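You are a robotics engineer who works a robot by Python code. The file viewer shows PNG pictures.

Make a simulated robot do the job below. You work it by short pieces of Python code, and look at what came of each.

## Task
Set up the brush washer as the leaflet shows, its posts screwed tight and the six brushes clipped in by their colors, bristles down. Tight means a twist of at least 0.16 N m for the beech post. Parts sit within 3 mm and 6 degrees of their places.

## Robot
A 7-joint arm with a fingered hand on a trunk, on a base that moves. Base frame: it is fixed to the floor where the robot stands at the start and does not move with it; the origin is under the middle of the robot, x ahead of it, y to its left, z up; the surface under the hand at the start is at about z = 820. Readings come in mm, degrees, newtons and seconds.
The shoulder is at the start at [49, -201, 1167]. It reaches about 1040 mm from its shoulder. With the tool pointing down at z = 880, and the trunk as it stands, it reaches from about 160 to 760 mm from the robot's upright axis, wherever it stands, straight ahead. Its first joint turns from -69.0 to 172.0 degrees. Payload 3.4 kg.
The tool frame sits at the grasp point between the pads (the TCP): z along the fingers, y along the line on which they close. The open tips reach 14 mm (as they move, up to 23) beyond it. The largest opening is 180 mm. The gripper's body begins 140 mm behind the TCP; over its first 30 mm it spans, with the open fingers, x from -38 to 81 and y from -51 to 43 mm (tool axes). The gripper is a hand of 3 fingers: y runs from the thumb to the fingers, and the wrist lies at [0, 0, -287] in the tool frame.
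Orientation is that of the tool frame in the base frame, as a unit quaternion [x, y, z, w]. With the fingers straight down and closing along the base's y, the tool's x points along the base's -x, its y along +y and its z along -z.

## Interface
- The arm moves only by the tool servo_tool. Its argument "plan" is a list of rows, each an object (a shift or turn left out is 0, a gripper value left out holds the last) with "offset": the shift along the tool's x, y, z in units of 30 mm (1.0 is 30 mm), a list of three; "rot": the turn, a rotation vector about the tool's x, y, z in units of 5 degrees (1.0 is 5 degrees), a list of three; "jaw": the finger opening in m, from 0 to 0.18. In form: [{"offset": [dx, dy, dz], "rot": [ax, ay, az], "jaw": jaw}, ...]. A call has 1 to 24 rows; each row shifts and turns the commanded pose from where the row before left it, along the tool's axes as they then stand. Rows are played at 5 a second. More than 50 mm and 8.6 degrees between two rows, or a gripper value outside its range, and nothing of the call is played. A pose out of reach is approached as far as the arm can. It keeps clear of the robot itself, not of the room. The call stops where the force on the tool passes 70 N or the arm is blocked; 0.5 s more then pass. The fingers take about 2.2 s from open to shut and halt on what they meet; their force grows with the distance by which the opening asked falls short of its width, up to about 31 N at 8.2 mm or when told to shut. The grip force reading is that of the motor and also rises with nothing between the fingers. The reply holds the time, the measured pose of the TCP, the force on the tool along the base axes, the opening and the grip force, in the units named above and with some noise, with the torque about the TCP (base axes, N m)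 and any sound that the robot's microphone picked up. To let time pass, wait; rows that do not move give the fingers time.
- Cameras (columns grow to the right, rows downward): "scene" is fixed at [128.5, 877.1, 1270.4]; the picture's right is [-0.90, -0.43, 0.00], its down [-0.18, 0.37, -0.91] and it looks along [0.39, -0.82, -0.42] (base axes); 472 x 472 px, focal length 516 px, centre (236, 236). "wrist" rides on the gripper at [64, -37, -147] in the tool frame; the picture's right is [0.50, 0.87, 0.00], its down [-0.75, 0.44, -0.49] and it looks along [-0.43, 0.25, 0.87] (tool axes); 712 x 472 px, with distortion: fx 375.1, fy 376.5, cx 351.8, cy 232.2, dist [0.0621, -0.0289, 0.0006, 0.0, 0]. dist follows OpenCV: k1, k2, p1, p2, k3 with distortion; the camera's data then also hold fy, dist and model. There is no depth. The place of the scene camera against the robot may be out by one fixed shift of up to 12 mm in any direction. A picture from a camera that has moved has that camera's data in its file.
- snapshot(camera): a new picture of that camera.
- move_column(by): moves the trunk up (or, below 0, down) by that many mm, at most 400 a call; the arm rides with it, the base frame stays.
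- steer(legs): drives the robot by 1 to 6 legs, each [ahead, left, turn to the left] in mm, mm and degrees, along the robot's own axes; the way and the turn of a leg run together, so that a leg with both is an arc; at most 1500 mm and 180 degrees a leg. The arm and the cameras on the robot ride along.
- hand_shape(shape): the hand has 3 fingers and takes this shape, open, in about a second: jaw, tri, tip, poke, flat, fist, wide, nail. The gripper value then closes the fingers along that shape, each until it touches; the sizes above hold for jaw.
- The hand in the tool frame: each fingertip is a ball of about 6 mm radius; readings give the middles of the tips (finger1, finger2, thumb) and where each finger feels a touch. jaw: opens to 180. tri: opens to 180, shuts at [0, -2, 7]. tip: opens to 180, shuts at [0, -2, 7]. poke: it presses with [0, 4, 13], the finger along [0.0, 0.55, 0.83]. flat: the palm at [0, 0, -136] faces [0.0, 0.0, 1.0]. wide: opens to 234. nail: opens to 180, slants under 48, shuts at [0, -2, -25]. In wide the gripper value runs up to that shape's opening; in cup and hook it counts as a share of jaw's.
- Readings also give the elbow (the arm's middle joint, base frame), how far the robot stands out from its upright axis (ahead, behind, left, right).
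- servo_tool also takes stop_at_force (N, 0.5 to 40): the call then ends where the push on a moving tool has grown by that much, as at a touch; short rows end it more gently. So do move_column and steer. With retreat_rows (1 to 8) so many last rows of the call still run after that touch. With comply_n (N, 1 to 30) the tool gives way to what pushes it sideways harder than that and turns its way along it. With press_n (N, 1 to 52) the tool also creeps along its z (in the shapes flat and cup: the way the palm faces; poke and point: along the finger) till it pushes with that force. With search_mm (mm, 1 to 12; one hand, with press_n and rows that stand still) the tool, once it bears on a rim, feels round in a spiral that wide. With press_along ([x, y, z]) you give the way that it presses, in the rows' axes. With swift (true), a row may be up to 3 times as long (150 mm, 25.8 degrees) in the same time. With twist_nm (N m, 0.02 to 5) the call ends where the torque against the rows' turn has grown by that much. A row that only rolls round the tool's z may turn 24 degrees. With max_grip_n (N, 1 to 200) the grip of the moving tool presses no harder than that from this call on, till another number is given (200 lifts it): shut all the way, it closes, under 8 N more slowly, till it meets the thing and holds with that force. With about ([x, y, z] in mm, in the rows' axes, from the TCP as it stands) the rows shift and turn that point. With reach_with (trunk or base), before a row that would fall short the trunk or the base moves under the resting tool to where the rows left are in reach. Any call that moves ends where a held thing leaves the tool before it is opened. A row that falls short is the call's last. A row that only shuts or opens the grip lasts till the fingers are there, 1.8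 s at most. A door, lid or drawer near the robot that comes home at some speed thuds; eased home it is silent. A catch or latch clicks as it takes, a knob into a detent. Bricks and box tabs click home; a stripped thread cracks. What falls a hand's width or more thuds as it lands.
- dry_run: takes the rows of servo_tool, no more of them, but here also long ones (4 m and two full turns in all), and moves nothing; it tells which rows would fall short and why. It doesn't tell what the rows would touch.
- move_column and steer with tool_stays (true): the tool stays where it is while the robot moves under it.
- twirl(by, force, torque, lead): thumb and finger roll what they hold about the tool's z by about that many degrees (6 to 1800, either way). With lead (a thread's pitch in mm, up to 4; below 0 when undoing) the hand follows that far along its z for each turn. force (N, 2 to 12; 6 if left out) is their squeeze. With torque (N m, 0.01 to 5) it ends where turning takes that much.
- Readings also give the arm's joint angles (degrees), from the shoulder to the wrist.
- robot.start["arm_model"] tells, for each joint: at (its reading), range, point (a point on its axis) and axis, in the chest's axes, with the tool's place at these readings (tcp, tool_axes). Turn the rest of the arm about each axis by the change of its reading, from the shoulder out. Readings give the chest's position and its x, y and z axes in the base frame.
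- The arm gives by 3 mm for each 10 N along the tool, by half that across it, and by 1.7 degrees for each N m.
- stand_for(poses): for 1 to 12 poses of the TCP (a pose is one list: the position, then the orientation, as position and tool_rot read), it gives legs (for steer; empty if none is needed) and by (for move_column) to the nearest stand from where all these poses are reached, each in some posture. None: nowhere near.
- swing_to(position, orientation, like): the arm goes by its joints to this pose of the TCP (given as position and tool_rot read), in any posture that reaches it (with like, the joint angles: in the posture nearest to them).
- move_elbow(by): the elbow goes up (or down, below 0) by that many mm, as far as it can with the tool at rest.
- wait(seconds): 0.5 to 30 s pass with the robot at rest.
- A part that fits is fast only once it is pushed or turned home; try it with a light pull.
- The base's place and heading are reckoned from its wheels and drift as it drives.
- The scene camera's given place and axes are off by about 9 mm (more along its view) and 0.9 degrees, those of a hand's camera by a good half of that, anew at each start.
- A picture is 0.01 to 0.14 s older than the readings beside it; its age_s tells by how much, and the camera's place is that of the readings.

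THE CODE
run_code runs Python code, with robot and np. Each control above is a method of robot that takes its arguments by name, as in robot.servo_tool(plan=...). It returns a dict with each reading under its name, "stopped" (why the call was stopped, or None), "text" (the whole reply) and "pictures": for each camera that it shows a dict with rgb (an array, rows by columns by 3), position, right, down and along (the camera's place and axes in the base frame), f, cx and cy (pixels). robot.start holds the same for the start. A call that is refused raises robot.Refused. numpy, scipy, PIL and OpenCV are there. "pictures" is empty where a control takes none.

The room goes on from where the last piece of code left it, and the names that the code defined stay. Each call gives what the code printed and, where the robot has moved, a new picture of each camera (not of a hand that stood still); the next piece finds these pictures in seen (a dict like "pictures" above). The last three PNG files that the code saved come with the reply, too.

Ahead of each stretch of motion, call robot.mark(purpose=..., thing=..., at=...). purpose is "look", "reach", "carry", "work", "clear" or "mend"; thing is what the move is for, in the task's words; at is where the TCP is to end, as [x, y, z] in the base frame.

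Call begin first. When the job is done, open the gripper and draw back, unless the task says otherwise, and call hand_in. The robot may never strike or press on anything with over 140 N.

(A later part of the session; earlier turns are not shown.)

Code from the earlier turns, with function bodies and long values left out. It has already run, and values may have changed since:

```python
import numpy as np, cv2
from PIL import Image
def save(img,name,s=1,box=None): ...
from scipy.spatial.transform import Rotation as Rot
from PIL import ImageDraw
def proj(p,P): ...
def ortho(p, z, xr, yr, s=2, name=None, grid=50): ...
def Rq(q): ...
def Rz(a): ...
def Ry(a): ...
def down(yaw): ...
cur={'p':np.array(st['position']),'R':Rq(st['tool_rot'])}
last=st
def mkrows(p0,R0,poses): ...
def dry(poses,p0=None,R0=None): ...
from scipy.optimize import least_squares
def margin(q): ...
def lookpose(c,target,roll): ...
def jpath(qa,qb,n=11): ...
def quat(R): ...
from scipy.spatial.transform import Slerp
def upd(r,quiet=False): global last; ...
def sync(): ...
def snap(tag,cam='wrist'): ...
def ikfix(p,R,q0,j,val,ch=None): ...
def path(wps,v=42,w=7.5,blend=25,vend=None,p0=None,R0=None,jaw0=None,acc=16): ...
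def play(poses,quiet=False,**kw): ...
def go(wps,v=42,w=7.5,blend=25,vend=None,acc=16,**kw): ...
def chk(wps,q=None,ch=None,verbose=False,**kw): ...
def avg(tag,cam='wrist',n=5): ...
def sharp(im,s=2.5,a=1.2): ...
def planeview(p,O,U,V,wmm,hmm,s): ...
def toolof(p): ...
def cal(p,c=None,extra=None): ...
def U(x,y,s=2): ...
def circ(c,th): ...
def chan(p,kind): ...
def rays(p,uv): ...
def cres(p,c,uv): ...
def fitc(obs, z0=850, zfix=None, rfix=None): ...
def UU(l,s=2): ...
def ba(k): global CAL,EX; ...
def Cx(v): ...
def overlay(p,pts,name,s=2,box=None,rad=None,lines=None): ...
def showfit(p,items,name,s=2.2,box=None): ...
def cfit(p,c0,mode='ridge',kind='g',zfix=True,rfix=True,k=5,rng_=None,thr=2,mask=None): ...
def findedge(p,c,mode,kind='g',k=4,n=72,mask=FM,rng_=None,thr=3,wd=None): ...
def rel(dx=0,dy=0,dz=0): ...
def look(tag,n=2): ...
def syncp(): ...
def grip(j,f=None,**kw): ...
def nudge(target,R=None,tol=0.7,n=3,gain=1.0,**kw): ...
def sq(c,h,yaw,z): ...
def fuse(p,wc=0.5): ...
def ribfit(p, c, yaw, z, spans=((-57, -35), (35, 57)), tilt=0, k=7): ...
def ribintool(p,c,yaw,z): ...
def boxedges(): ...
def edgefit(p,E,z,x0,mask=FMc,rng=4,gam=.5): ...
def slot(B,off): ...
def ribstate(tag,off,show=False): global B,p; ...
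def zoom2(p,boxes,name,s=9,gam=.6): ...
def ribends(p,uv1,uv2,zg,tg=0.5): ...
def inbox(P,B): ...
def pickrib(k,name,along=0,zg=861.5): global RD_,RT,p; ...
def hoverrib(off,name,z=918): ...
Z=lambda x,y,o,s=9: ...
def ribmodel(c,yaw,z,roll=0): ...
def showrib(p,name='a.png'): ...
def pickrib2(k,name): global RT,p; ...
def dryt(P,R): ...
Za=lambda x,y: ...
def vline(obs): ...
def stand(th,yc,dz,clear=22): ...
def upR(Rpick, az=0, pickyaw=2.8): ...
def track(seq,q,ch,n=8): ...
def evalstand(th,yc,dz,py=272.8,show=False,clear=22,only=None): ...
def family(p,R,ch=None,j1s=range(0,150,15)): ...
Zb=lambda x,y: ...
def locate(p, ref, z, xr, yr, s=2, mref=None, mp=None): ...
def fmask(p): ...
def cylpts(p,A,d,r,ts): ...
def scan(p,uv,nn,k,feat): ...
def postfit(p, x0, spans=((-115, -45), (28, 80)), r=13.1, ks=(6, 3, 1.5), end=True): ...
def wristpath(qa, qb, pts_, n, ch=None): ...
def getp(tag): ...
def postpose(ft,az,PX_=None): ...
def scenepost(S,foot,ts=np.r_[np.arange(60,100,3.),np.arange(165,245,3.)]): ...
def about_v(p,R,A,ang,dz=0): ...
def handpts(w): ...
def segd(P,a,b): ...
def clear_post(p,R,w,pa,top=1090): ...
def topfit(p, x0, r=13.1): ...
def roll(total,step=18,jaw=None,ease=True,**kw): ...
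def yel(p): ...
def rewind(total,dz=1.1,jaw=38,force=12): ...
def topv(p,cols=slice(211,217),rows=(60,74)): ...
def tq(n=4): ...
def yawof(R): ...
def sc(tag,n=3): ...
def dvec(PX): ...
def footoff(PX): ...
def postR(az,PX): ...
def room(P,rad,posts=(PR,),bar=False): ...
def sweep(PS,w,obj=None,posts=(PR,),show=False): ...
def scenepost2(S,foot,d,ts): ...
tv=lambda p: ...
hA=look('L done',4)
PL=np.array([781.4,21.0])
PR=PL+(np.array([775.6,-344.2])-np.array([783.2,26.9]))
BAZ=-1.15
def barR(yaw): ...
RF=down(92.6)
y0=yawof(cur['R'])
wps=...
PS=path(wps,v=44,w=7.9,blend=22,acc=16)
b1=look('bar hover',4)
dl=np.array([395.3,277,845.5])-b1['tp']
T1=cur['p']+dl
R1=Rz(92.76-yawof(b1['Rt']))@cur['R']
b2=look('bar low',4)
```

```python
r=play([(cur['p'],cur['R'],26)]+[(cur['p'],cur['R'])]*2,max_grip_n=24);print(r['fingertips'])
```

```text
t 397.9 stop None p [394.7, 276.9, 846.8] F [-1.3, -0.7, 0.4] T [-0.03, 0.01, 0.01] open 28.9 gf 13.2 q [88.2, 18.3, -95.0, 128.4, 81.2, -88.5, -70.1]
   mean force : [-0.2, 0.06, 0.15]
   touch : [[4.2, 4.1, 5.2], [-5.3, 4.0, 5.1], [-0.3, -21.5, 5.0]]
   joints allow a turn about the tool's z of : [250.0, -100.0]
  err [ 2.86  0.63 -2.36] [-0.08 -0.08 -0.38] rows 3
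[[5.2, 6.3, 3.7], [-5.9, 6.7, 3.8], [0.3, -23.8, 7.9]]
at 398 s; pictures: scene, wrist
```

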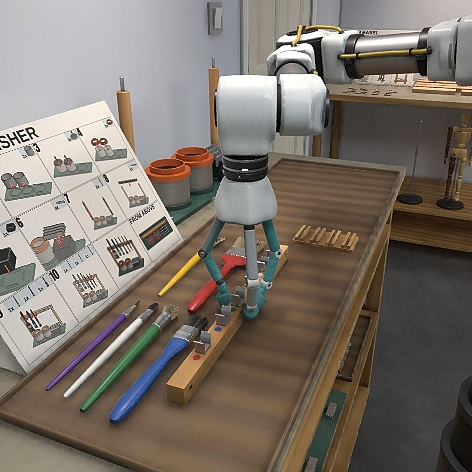

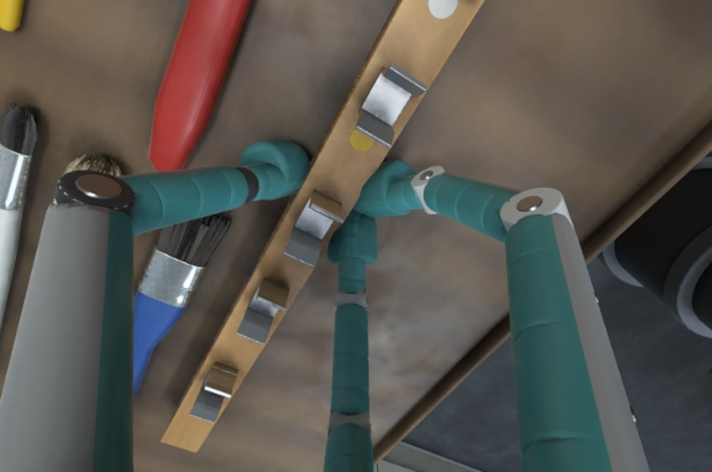

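```python
r=grip(0,15)
b3=look('bar held',4)
robot.mark(purpose='carry',thing='crossbar',at=list(map(float,rel(0,0,45))))
if r['gripper_force']>11:
    r=go([(rel(0,0,45),cur['R'])],v=18,acc=7);print(r['fingertips'])
b4=look('bar lifted',4)
def barfit(p,x0,ks=(5,3,1.5),W=12.0,show=None):
    # bar centre (x,y,z) and small rotation (deg) in the tool frame; edges of the clip face and the far end
    feat=p['rgb'].astype(float);x0=np.array(x0,float);x=x0.copy()
    tsA=np.r_[np.arange(-195,-20,3.),np.arange(20,85,3.)]
    def model(x):
        R=p['Rt']@Rot.from_rotvec(x[3:],degrees=True).as_matrix();c=p['tp']+p['Rt']@x[:3]
        L=[np.c_[tsA,0*tsA+W,0*tsA-W],np.c_[tsA,0*tsA-W,0*tsA+W],np.c_[np.full(9,-200.),np.linspace(-9,9,9),np.full(9,-W)]]
        return [proj(p,c+l@R.T) for l in L]
    for k in ks:
        obs=[]
        for uv in model(x):
            t=np.gradient(uv,axis=0);t/=np.linalg.norm(t,axis=1)[:,None];nn=np.c_[t[:,1],-t[:,0]];e,ok=scan(p,uv,nn,k,feat);obs.append((e,nn,ok))
        f=lambda x:np.concatenate([((e-uv)*nn).sum(1)[ok] for uv,(e,nn,ok) in zip(model(x),obs)]+[(x-x0)*np.array([.1,.05,.5,.5,.2,.05])])
        s=least_squares(f,x,loss='cauchy',f_scale=.4);x=s.x
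    if show:
        im=Image.fromarray(p['rgb']).crop((130,0,520,472)).resize((1170,1416),Image.LANCZOS);D=ImageDraw.Draw(im)
        for uv in model(x):
            for u,v in (uv+.5-[130,0])*3: D.ellipse([u-1,v-1,u+1,v+1],outline=(255,0,0))
        im.save(show)
    return x,round(float(np.median(np.abs(s.fun))),2)
for q_,nm in((b2,None),(b3,None),(b4,'a.png')): print(barfit(q_,[-1,-5.6 if q_ is b2 else -8.7,7.5,0,0,0],show=nm))
```

```text
t 398.5 stop None p [394.7, 277.0, 846.8] F [-1.1, -0.5, 0.7] T [0.02, 0.0, 0.03] open 29.7 gf 15.0 q [88.2, 18.3, -95.0, 128.4, 81.2, -88.5, -70.1]
   mean force : [-0.41, -0.23, 0.01]
   touch : [[6.0, 2.6, 4.6], [-6.0, 2.7, 4.4], [0.7, -20.2, 5.8]]
   joints allow a turn about the tool's z of : [250.0, -100.0]
  err [ 2.86  0.73 -2.36] [-0.08 -0.08 -0.38] rows 1
  tips [[5.7, 6.8, 5.0], [-5.8, 6.2, 3.9], [0.3, -23.8, 7.9]]
t 399.9 stop None p [394.5, 279.7, 890.2] F [0.0, 0.0, -2.5] T [-0.01, 0.0, 0.02] open 29.4 gf 14.8 q [91.8, 18.2, -90.3, 129.1, 87.5, -90.9, -69.7]
   touch : [[6.4, 2.8, 5.6], [-6.0, 3.0, 5.1], [0.6, -21.7, 5.9]]
   joints allow a turn about the tool's z of : [240.0, -100.0]
  err [ 2.66  3.43 -3.96] [-0.08 -0.08 -0.38] rows 5
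[[5.7, 6.8, 5.0], [-5.8, 5.6, 4.0], [-0.2, -24.0, 6.0]]
(array([-35.17,  -2.61,  16.41,  -0.31,   2.52,  -0.49]), 0.13)
(array([-1.6 , -8.22,  7.94, -5.27, -0.56,  0.16]), 0.1)
(array([-1.61, -8.37,  7.91, -5.63, -0.44,  0.22]), 0.16)
at 400 s; pictures: scene, wrist, a.png
```

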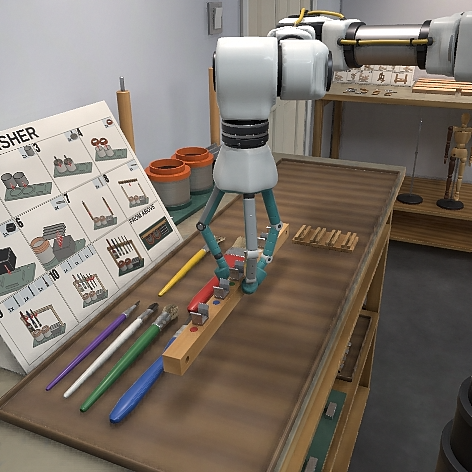

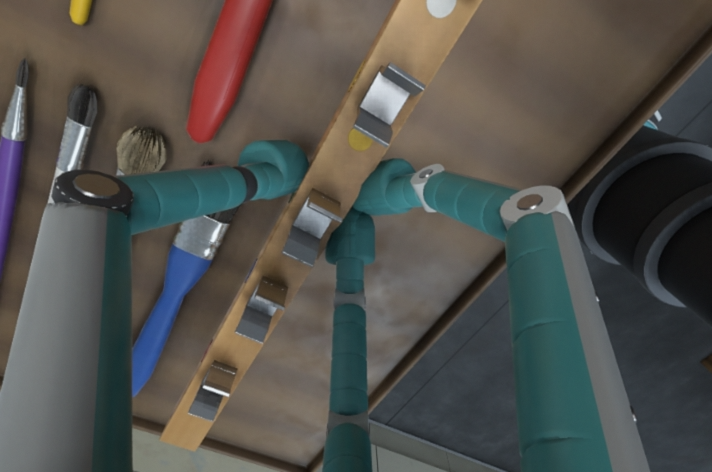

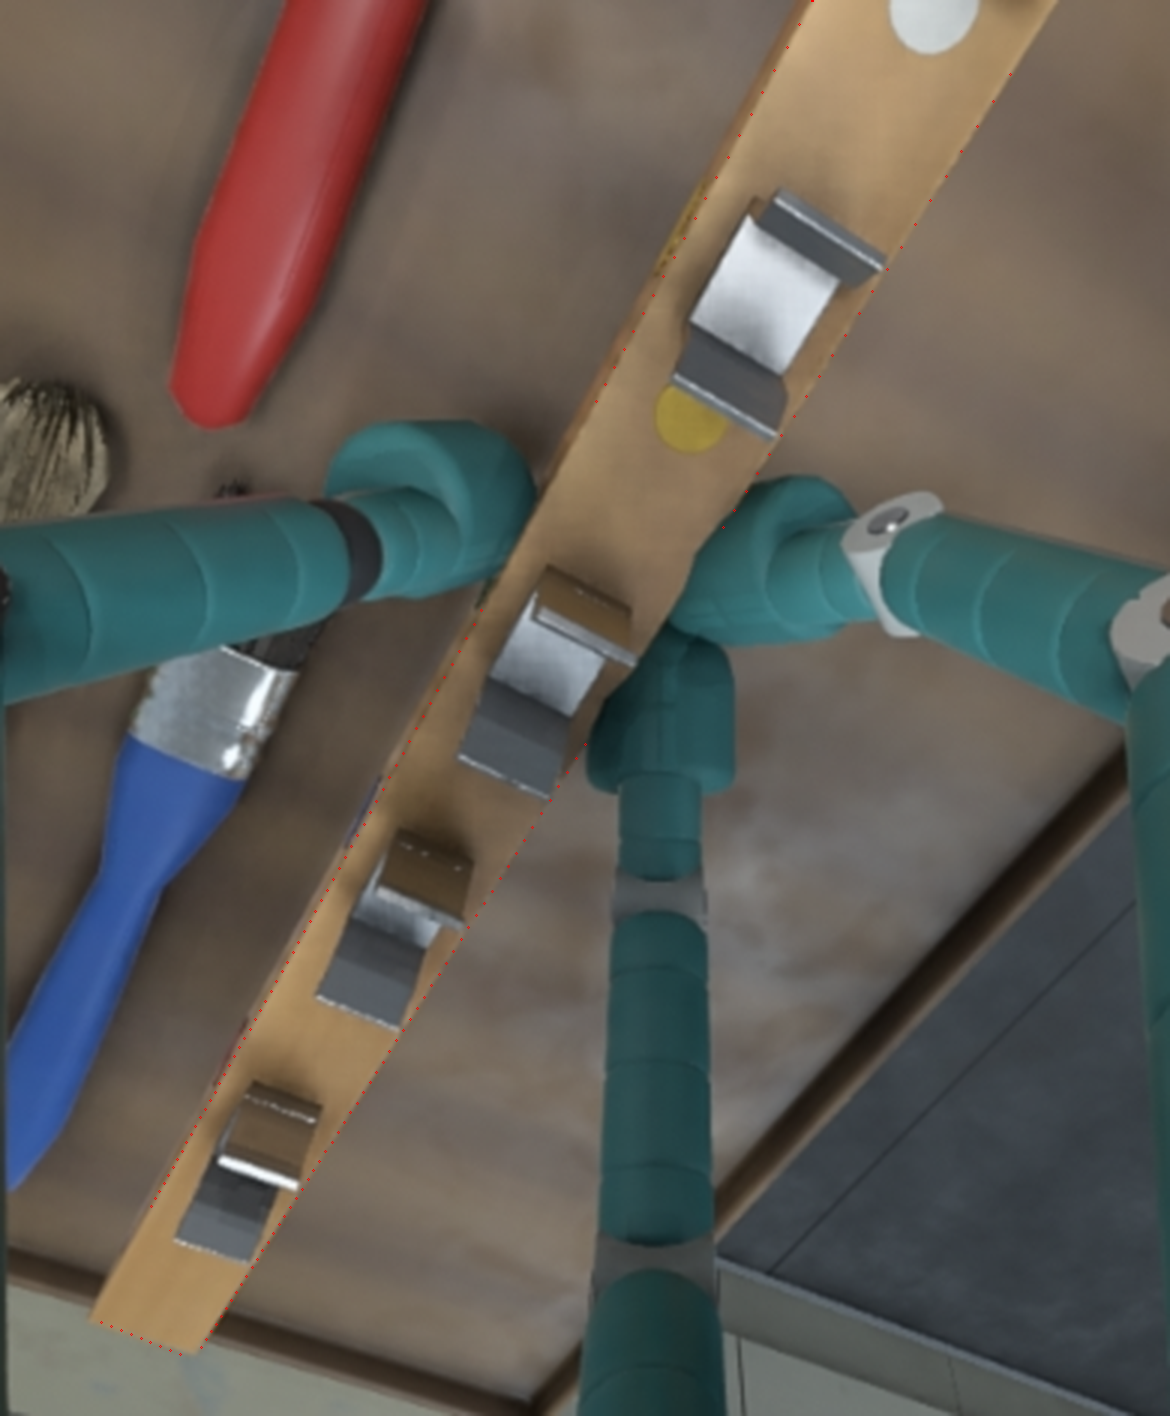

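```python
def toolview(p,z,xr,yr,s):
    O=p['tp']+p['Rt']@np.array([xr[0],yr[0],z]);return np.array(planeview(p,O,p['Rt'][:,0],p['Rt'][:,1],xr[1]-xr[0],yr[1]-yr[0],s))
ims=[toolview(q_,-4,(-215,90),(-30,14),5) for q_ in(b2,b3,b4)]
save(np.clip(sharp(np.vstack(ims).astype(float),4,1),0,255).astype(np.uint8),'a.png')
for q_ in(b2,b4):
    v=toolview(q_,-4,(45,70),(-28,12),10).astype(float).mean(1);g=np.linalg.norm(np.gradient(v,axis=0),axis=1)
    pk=[i for i in range(3,len(g)-3) if g[i]==g[max(0,i-6):i+7].max() and g[i]>.8];print([(round(-28+(i+.5)/10,1),round(g[i],1)) for i in pk],q_['Rt'].T@(q_['position']-q_['tp']))
S10=sc('sc17',5);overlay(S10,[],'b.png',s=14,box=(155,320,215,385))
```

```text
[(-25.4, np.float64(0.8)), (-19.1, np.float64(7.5)), (-16.6, np.float64(16.5)), (-14.8, np.float64(1.6)), (-13.2, np.float64(2.0)), (-10.9, np.float64(14.5)), (-7.9, np.float64(1.0)), (3.1, np.float64(9.8)), (7.4, np.float64(14.8))] [  63.58  -34.29 -154.46]
[(-22.8, np.float64(2.9)), (-21.1, np.float64(10.8)), (-19.4, np.float64(1.6)), (-17.9, np.float64(1.7)), (-15.8, np.float64(15.6)), (-14.3, np.float64(1.7)), (-1.6, np.float64(9.8)), (2.8, np.float64(4.5))] [  63.58  -34.29 -154.46]
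at 400 s; pictures: a.png, b.png
```

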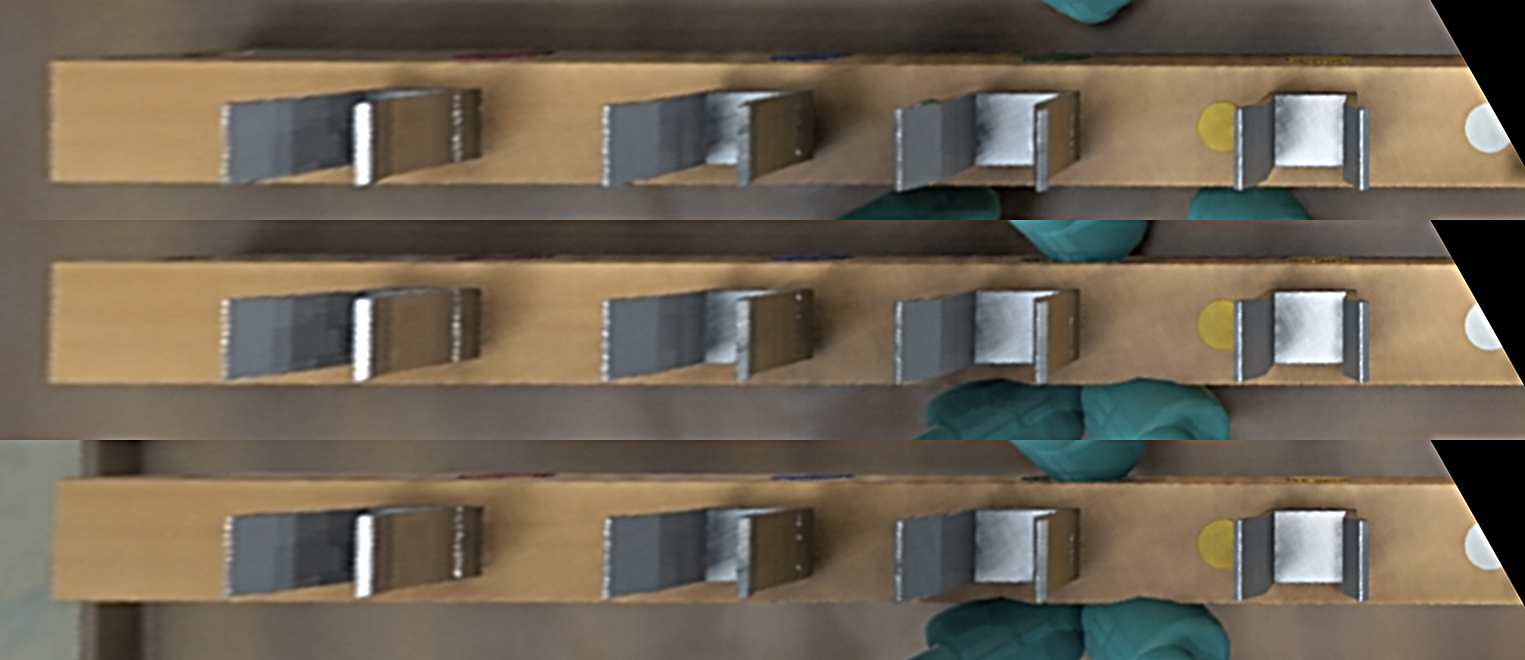

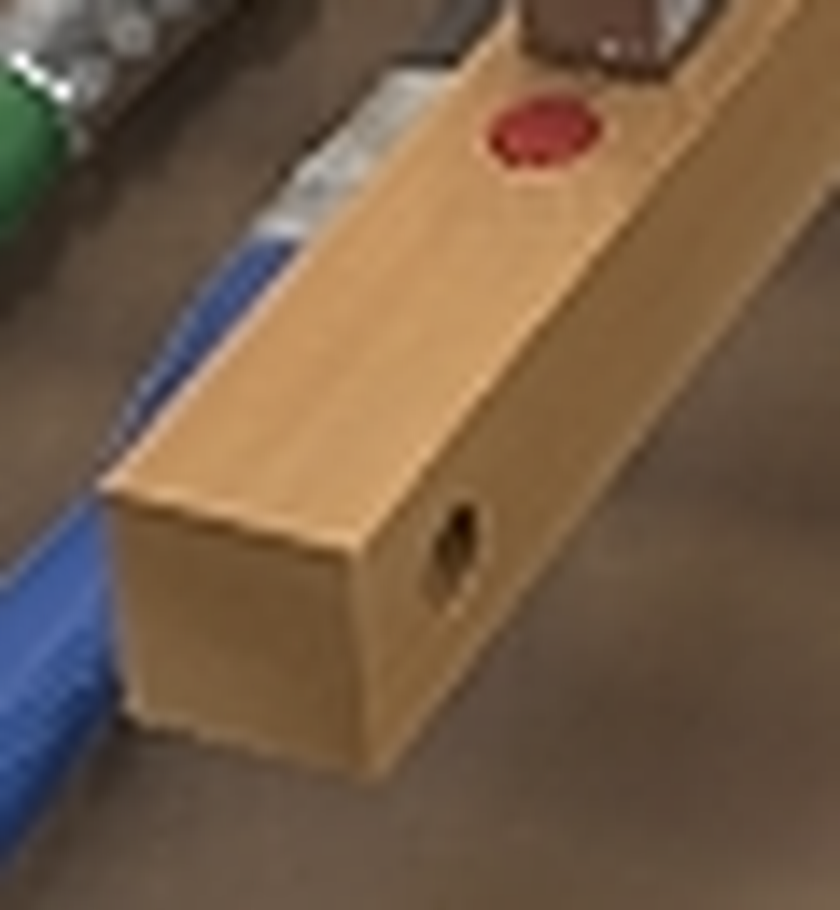

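```python
BX=np.array([-1.6,-9.4,7.5]);BRt=Rz(0.23)
uB=np.r_[PL-PR,0];uB/=np.linalg.norm(uB);nB=np.array([uB[1],-uB[0],0]);MID=(PL+PR)/2;print(uB,nB,MID)
RBw=np.array([-uB,[0,0,-1.],nB]).T   # bar frame in the world when mounted
RB=RBw@BRt.T
def barpose(zc,dxy=(0,0)): return np.r_[MID+dxy,zc]-RB@BX
objB=np.array([np.r_[BX+[t,0,0],17] for t in np.arange(-195,196,15)]+[np.r_[BX+[t,0,-25],12] for t in np.arange(-150,151,25)])
Ph=barpose(1139);sl=Slerp([0,1],Rot.from_matrix([cur['R'],RB]))
wps=[([410,250,975],sl(.1).as_matrix()),([560,30,1125],sl(.62).as_matrix()),([715,-150,1160],sl(.98).as_matrix()),(Ph+[-8,0,10],RB),(Ph,RB)]
PS=path(wps,v=38,w=6,blend=30,acc=10,vend=5);print(len(PS));sweep(PS,29,objB,posts=(PR,PL));chk(wps);dry(PS)
robot.mark(purpose='carry',thing='crossbar',at=list(map(float,Ph)))
r=play(PS);print(r['fingertips'])
b5=look('bar over',5);S11=sc('sc18',6)
v=toolview(b5,-4,(-215,90),(-30,14),5);save(np.clip(sharp(np.vstack([ims[2],v]).astype(float),4,1),0,255).astype(np.uint8),'a.png')
overlay(S11,[],'b.png',s=8,box=(100,20,250,120));save(b5['rgb'],'c.png',2)
```

```text
[0.02 1.   0.  ] [ 1.   -0.02  0.  ] [ 777.6  -164.55]
22
{'leaf': 80, 'wall': 67, 'jars': 163, 'post': 4, 'z': 879}
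chk worst 42.0 margin 0.0 end q [  23.11   48.34  -15.2   115.46   -4.76  -40.75 -126.3 ]
would fall short: row 7, 8, 9, 10, 11, 12, 13, 14, 15, 16, 17, 18, 19, 20, 21, 22 (row 7: joint 4 at its end (1 is at the shoulder); short by 33.0 mm and 5.0 degrees; another posture of the arm reaches the last pose; with reach_with the robot looks for a place from which the rows are in reach)
fingertips at the last pose, as now bent (base frame): [[772.0, -172.0, 1124.0], [772.0, -160.0, 1125.0], [774.0, -166.0, 1155.0]]
t 401.9 stop None p [454.6, 189.4, 1013.7] F [-0.9, -0.1, -2.0] T [0.05, 0.0, -0.02] open 29.4 gf 14.8 q [104.7, 30.9, -84.9, 143.7, 83.4, -99.0, -68.1]
   touch : [[5.9, 3.0, 5.1], [-6.0, 3.1, 5.4], [0.8, -20.7, 5.7]]
   out of reach, approached as far as the arm can : row 7 (row 7: joint 4 at its end (1 is at the shoulder); short by 36.0 mm and 5.0 degrees)
   joints allow a turn about the tool's z of : [240.0, -100.0]
  err [-315.47  355.43 -115.91] [-1.29 67.58  1.75] rows 22
[[5.7, 6.8, 5.0], [-5.8, 5.6, 4.0], [-0.2, -24.0, 6.0]]
at 402 s; pictures: scene, wrist, a.png, b.png, c.png
```

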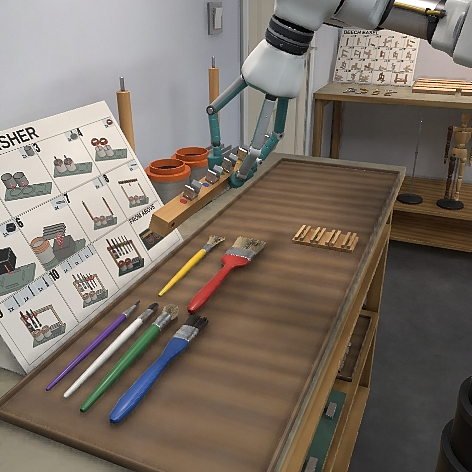

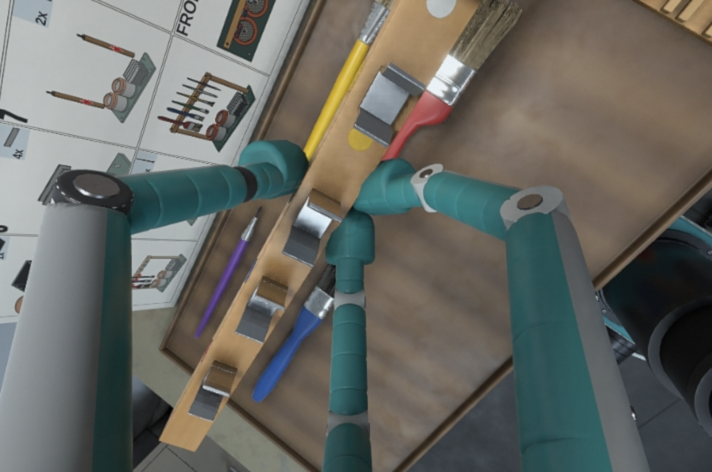

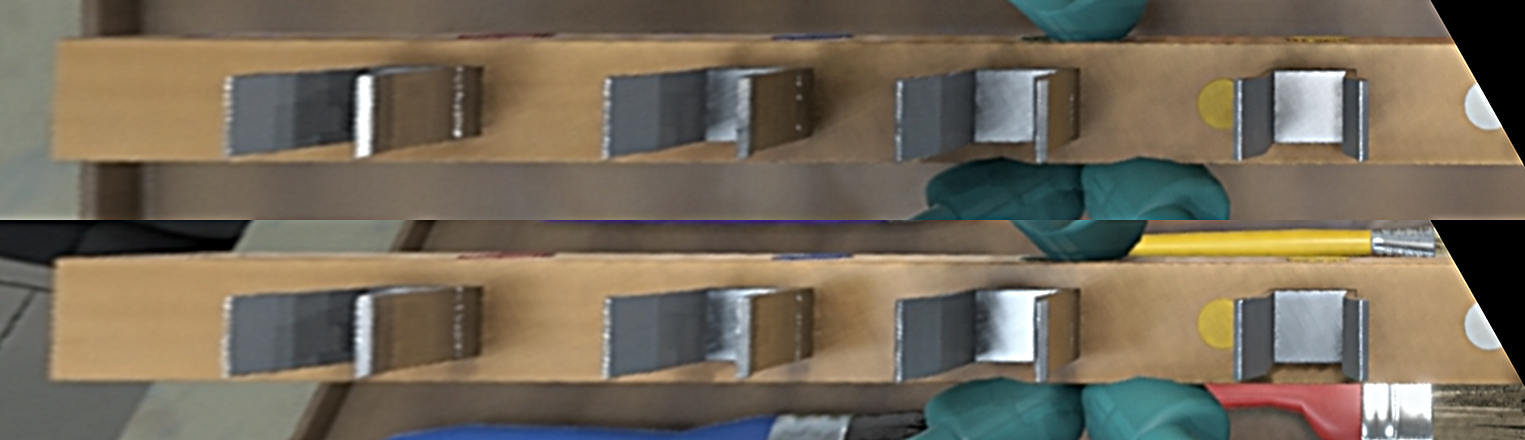

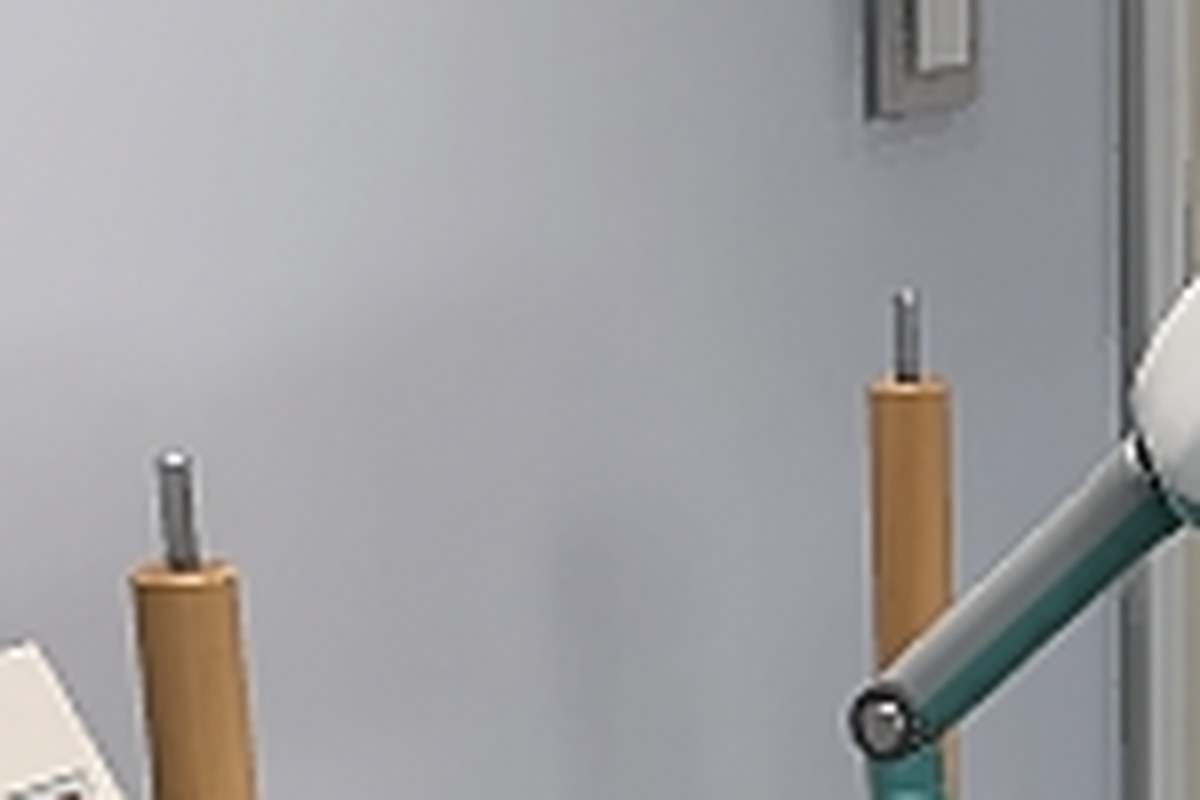

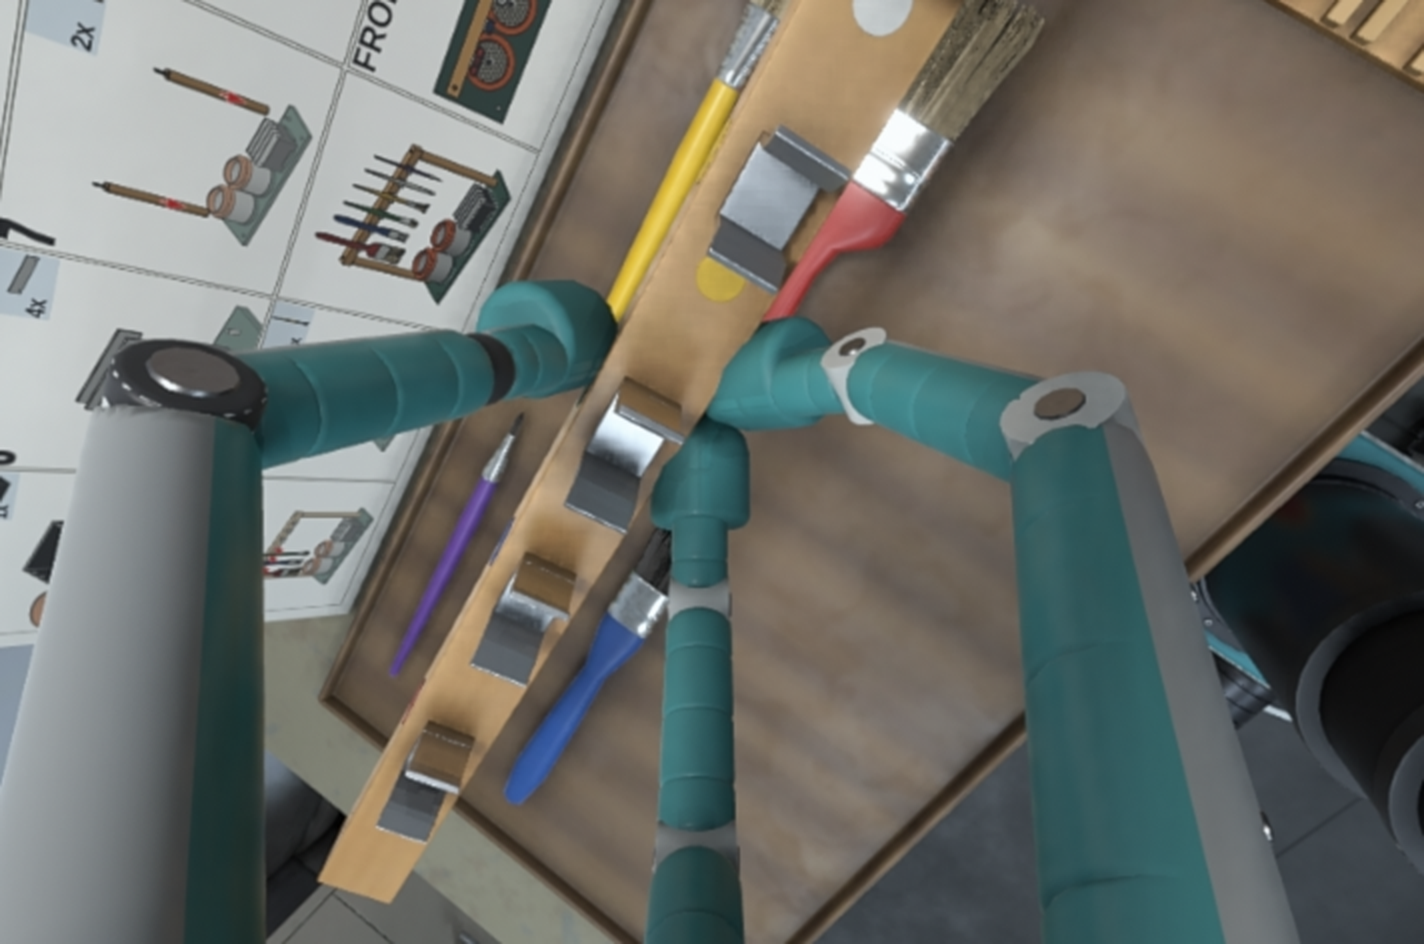

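```python
_play=play
def play(poses,quiet=False,**kw):
    n=len(poses);nc=int(np.ceil(n/24));r=None
    for ch in np.array_split(np.arange(n),nc):
        ps=[poses[i] for i in ch]
        r=robot.servo_tool(plan=mkrows(cur['p'],cur['R'],ps),**kw);short=any('out of reach' in k for k in r);upd(r,quiet or (ch[-1]!=n-1 and not r['stopped'] and not short))
        for x in ps:
            if len(x)>2 and x[2] is not None: cur['jaw']=x[2]
        if short: sync();raise RuntimeError('fell short')
        if r['stopped'] or 'press_n' in kw or 'comply_n' in kw:
            sync()
            if r['stopped']: print('STOPPED',r['stopped']);return r
        else: cur['p'],cur['R']=np.array(ps[-1][0],float),ps[-1][1]
    e=np.array(r['position'])-cur['p'];ea=Rot.from_matrix(Rq(r['tool_rot'])@cur['R'].T).as_rotvec(degrees=True)
    if not quiet: print('  err',e,ea,'rows',n)
    return r
def okdry(PS):
    Q=PS if len(PS)<=24 else [PS[i] for i in np.linspace(0,len(PS)-1,24).round().astype(int)]
    t=robot.dry_run(plan=mkrows(cur['p'],cur['R'],Q))['text'];ok=t.startswith('every row is in reach')
    if not ok: print(t)
    return ok
sync();print(last['text'])
print(robot.dry_run(plan=[{'offset':[0,0,0]}])['text']);print(cur['p']+np.array(last['fingertips'])@cur['R'].T)
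sl=Slerp([0,1],Rot.from_matrix([cur['R'],RB]))
def wp_w(W,t): R=sl(t).as_matrix();return (np.array(W,float)+287*R[:,2],R)
wps=[wp_w([415,130,1290],.2),wp_w([440,-20,1260],.62),wp_w([455,-140,1185],.93),(Ph+[-10,0,12],RB),(Ph,RB)]
PS=path(wps,v=38,w=6,blend=30,acc=10,vend=5);print(len(PS));sweep(PS,29,objB,posts=(PR,PL),show=True);chk(wps);print(okdry(PS))
```

```text
time_s: 401.9
position: [454.6, 189.4, 1013.7]
tool_rot: [0.706, -0.681, 0.143, -0.132]
force: [-0.9, -0.1, -2.0]
wrist_torque: [0.05, 0.0, -0.02]
opening: 29.4
gripper_force: 14.8
shape: jaw
fingertips: [[5.7, 6.8, 5.0], [-5.8, 5.6, 4.0], [-0.2, -24.0, 6.0]]
touch: [[5.9, 3.0, 5.1], [-6.0, 3.1, 5.4], [0.8, -20.7, 5.7]]
joint angles: [104.7, 30.9, -84.9, 143.7, 83.4, -99.0, -68.1]
elbow: [410.1, -163.2, 1257.5]
out of reach, approached as far as the arm can: row 7 (row 7: joint 4 at its end (1 is at the shoulder); short by 36.0 mm and 5.0 degrees)
joints allow a turn about the tool's z of: [240.0, -100.0]
trunk travel left (down, up): [-300.0, 242.0]
robot x, y, heading: [8.7, 191.8, 2.5]
stands out: [486.0, 274.0, 266.0, 446.0]
chest position: [35.8, 186.3, 1192.9]
chest axes: [[0.9962, 0.0421, -0.0761], [-0.042, 0.9991, 0.0034], [0.0762, -0.0001, 0.9971]]
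every row is in reach
fingertips at the last pose, as now bent (base frame): [[450.0, 185.0, 1009.0], [451.0, 197.0, 1009.0], [479.0, 192.0, 1019.0]]
[[ 450.41  183.41 1006.61]
 [ 450.77  194.95 1007.74]
 [ 479.05  190.45 1017.3 ]]
18
[ 463.  185. 1017.] {'leaf': 192, 'wall': 352, 'jars': 207, 'post': 272, 'z': 992}
[ 480.  177. 1022.] {'leaf': 182, 'wall': 339, 'jars': 194, 'post': 255, 'z': 998}
[ 504.  166. 1031.] {'leaf': 166, 'wall': 319, 'jars': 177, 'post': 231, 'z': 1007}
[ 536.  151. 1041.] {'leaf': 146, 'wall': 290, 'jars': 159, 'post': 200, 'z': 1018}
[ 567.  135. 1052.] {'leaf': 127, 'wall': 259, 'jars': 147, 'post': 170, 'z': 1030}
[ 593.  114. 1065.] {'leaf': 113, 'wall': 233, 'jars': 145, 'post': 145, 'z': 1043}
[ 614.   88. 1078.] {'leaf': 104, 'wall': 213, 'jars': 150, 'post': 124, 'z': 1058}
[ 635.   61. 1092.] {'leaf': 96, 'wall': 193, 'jars': 159, 'post': 104, 'z': 1071}
[ 655.   34. 1106.] {'leaf': 88, 'wall': 173, 'jars': 169, 'post': 85, 'z': 1085}
[ 676.    7. 1120.] {'leaf': 80, 'wall': 153, 'jars': 176, 'post': 66, 'z': 1098}
[ 695.  -21. 1133.] {'leaf': 73, 'wall': 135, 'jars': 187, 'post': 52, 'z': 1111}
[ 709.  -53. 1142.] {'leaf': 70, 'wall': 122, 'jars': 196, 'post': 44, 'z': 1120}
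[ 721.  -87. 1149.] {'leaf': 71, 'wall': 112, 'jars': 200, 'post': 40, 'z': 1124}
[ 732. -120. 1156.] {'leaf': 78, 'wall': 102, 'jars': 201, 'post': 39, 'z': 1124}
[ 746. -147. 1153.] {'leaf': 85, 'wall': 90, 'jars': 192, 'post': 31, 'z': 1115}
[ 758. -162. 1143.] {'leaf': 85, 'wall': 78, 'jars': 178, 'post': 18, 'z': 1099}
[ 767. -166. 1133.] {'leaf': 82, 'wall': 70, 'jars': 167, 'post': 8, 'z': 1086}
[ 770. -166. 1130.] {'leaf': 80, 'wall': 67, 'jars': 163, 'post': 4, 'z': 1083}
{'leaf': 70, 'wall': 67, 'jars': 145, 'post': 4, 'z': 992}
chk worst 0.0 margin 0.9 end q [ 75.96  76.53 -88.29 110.94 -25.82 -40.96 -69.44]
True
at 402 s; pictures: scene, wrist
```

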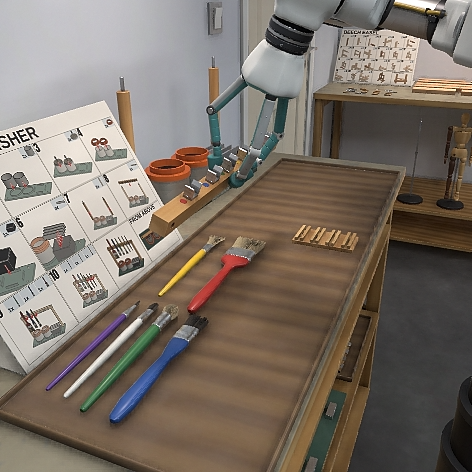

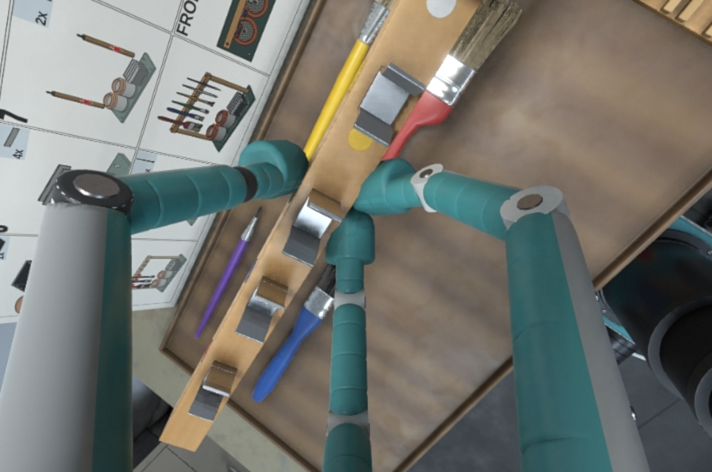

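```python
wL=look('leaflet bar',12)
Ph=barpose(1142)
wps=[wp_w([415,130,1290],.2),wp_w([440,-20,1260],.62),wp_w([455,-140,1190],.93),(Ph+[-10,0,12],RB),(Ph,RB)]
PS=path(wps,v=38,w=6,blend=30,acc=10,vend=5)
assert okdry(PS)
robot.mark(purpose='carry',thing='crossbar',at=list(map(float,Ph)))
r=play(PS);print(r['fingertips'])
b5=look('bar over',5);S11=sc('sc18',6)
v=toolview(b5,-4,(-215,90),(-30,14),5);save(np.clip(sharp(np.vstack([ims[2],v]).astype(float),4,1),0,255).astype(np.uint8),'a.png')
overlay(S11,[],'b.png',s=8,box=(100,20,250,120));save(b5['rgb'],'c.png',2)
```

```text
t 406.6 stop None p [768.9, -161.9, 1134.0] F [0.0, -0.2, -2.1] T [-0.02, -0.01, 0.01] open 30.0 gf 15.0 q [77.4, 76.1, -90.6, 112.1, -25.8, -42.7, -69.4]
   touch : [[6.5, 2.6, 4.8], [-6.5, 3.3, 5.6], [0.5, -20.5, 5.8]]
   joints allow a turn about the tool's z of : [360.0, -110.0]
  err [-1.17  4.13  1.39] [ 0.34 -0.12  0.03] rows 18
[[7.1, 7.8, 4.1], [-7.2, 7.0, 3.5], [-0.2, -24.0, 6.0]]
at 407 s; pictures: scene, wrist, a.png, b.png, c.png
```

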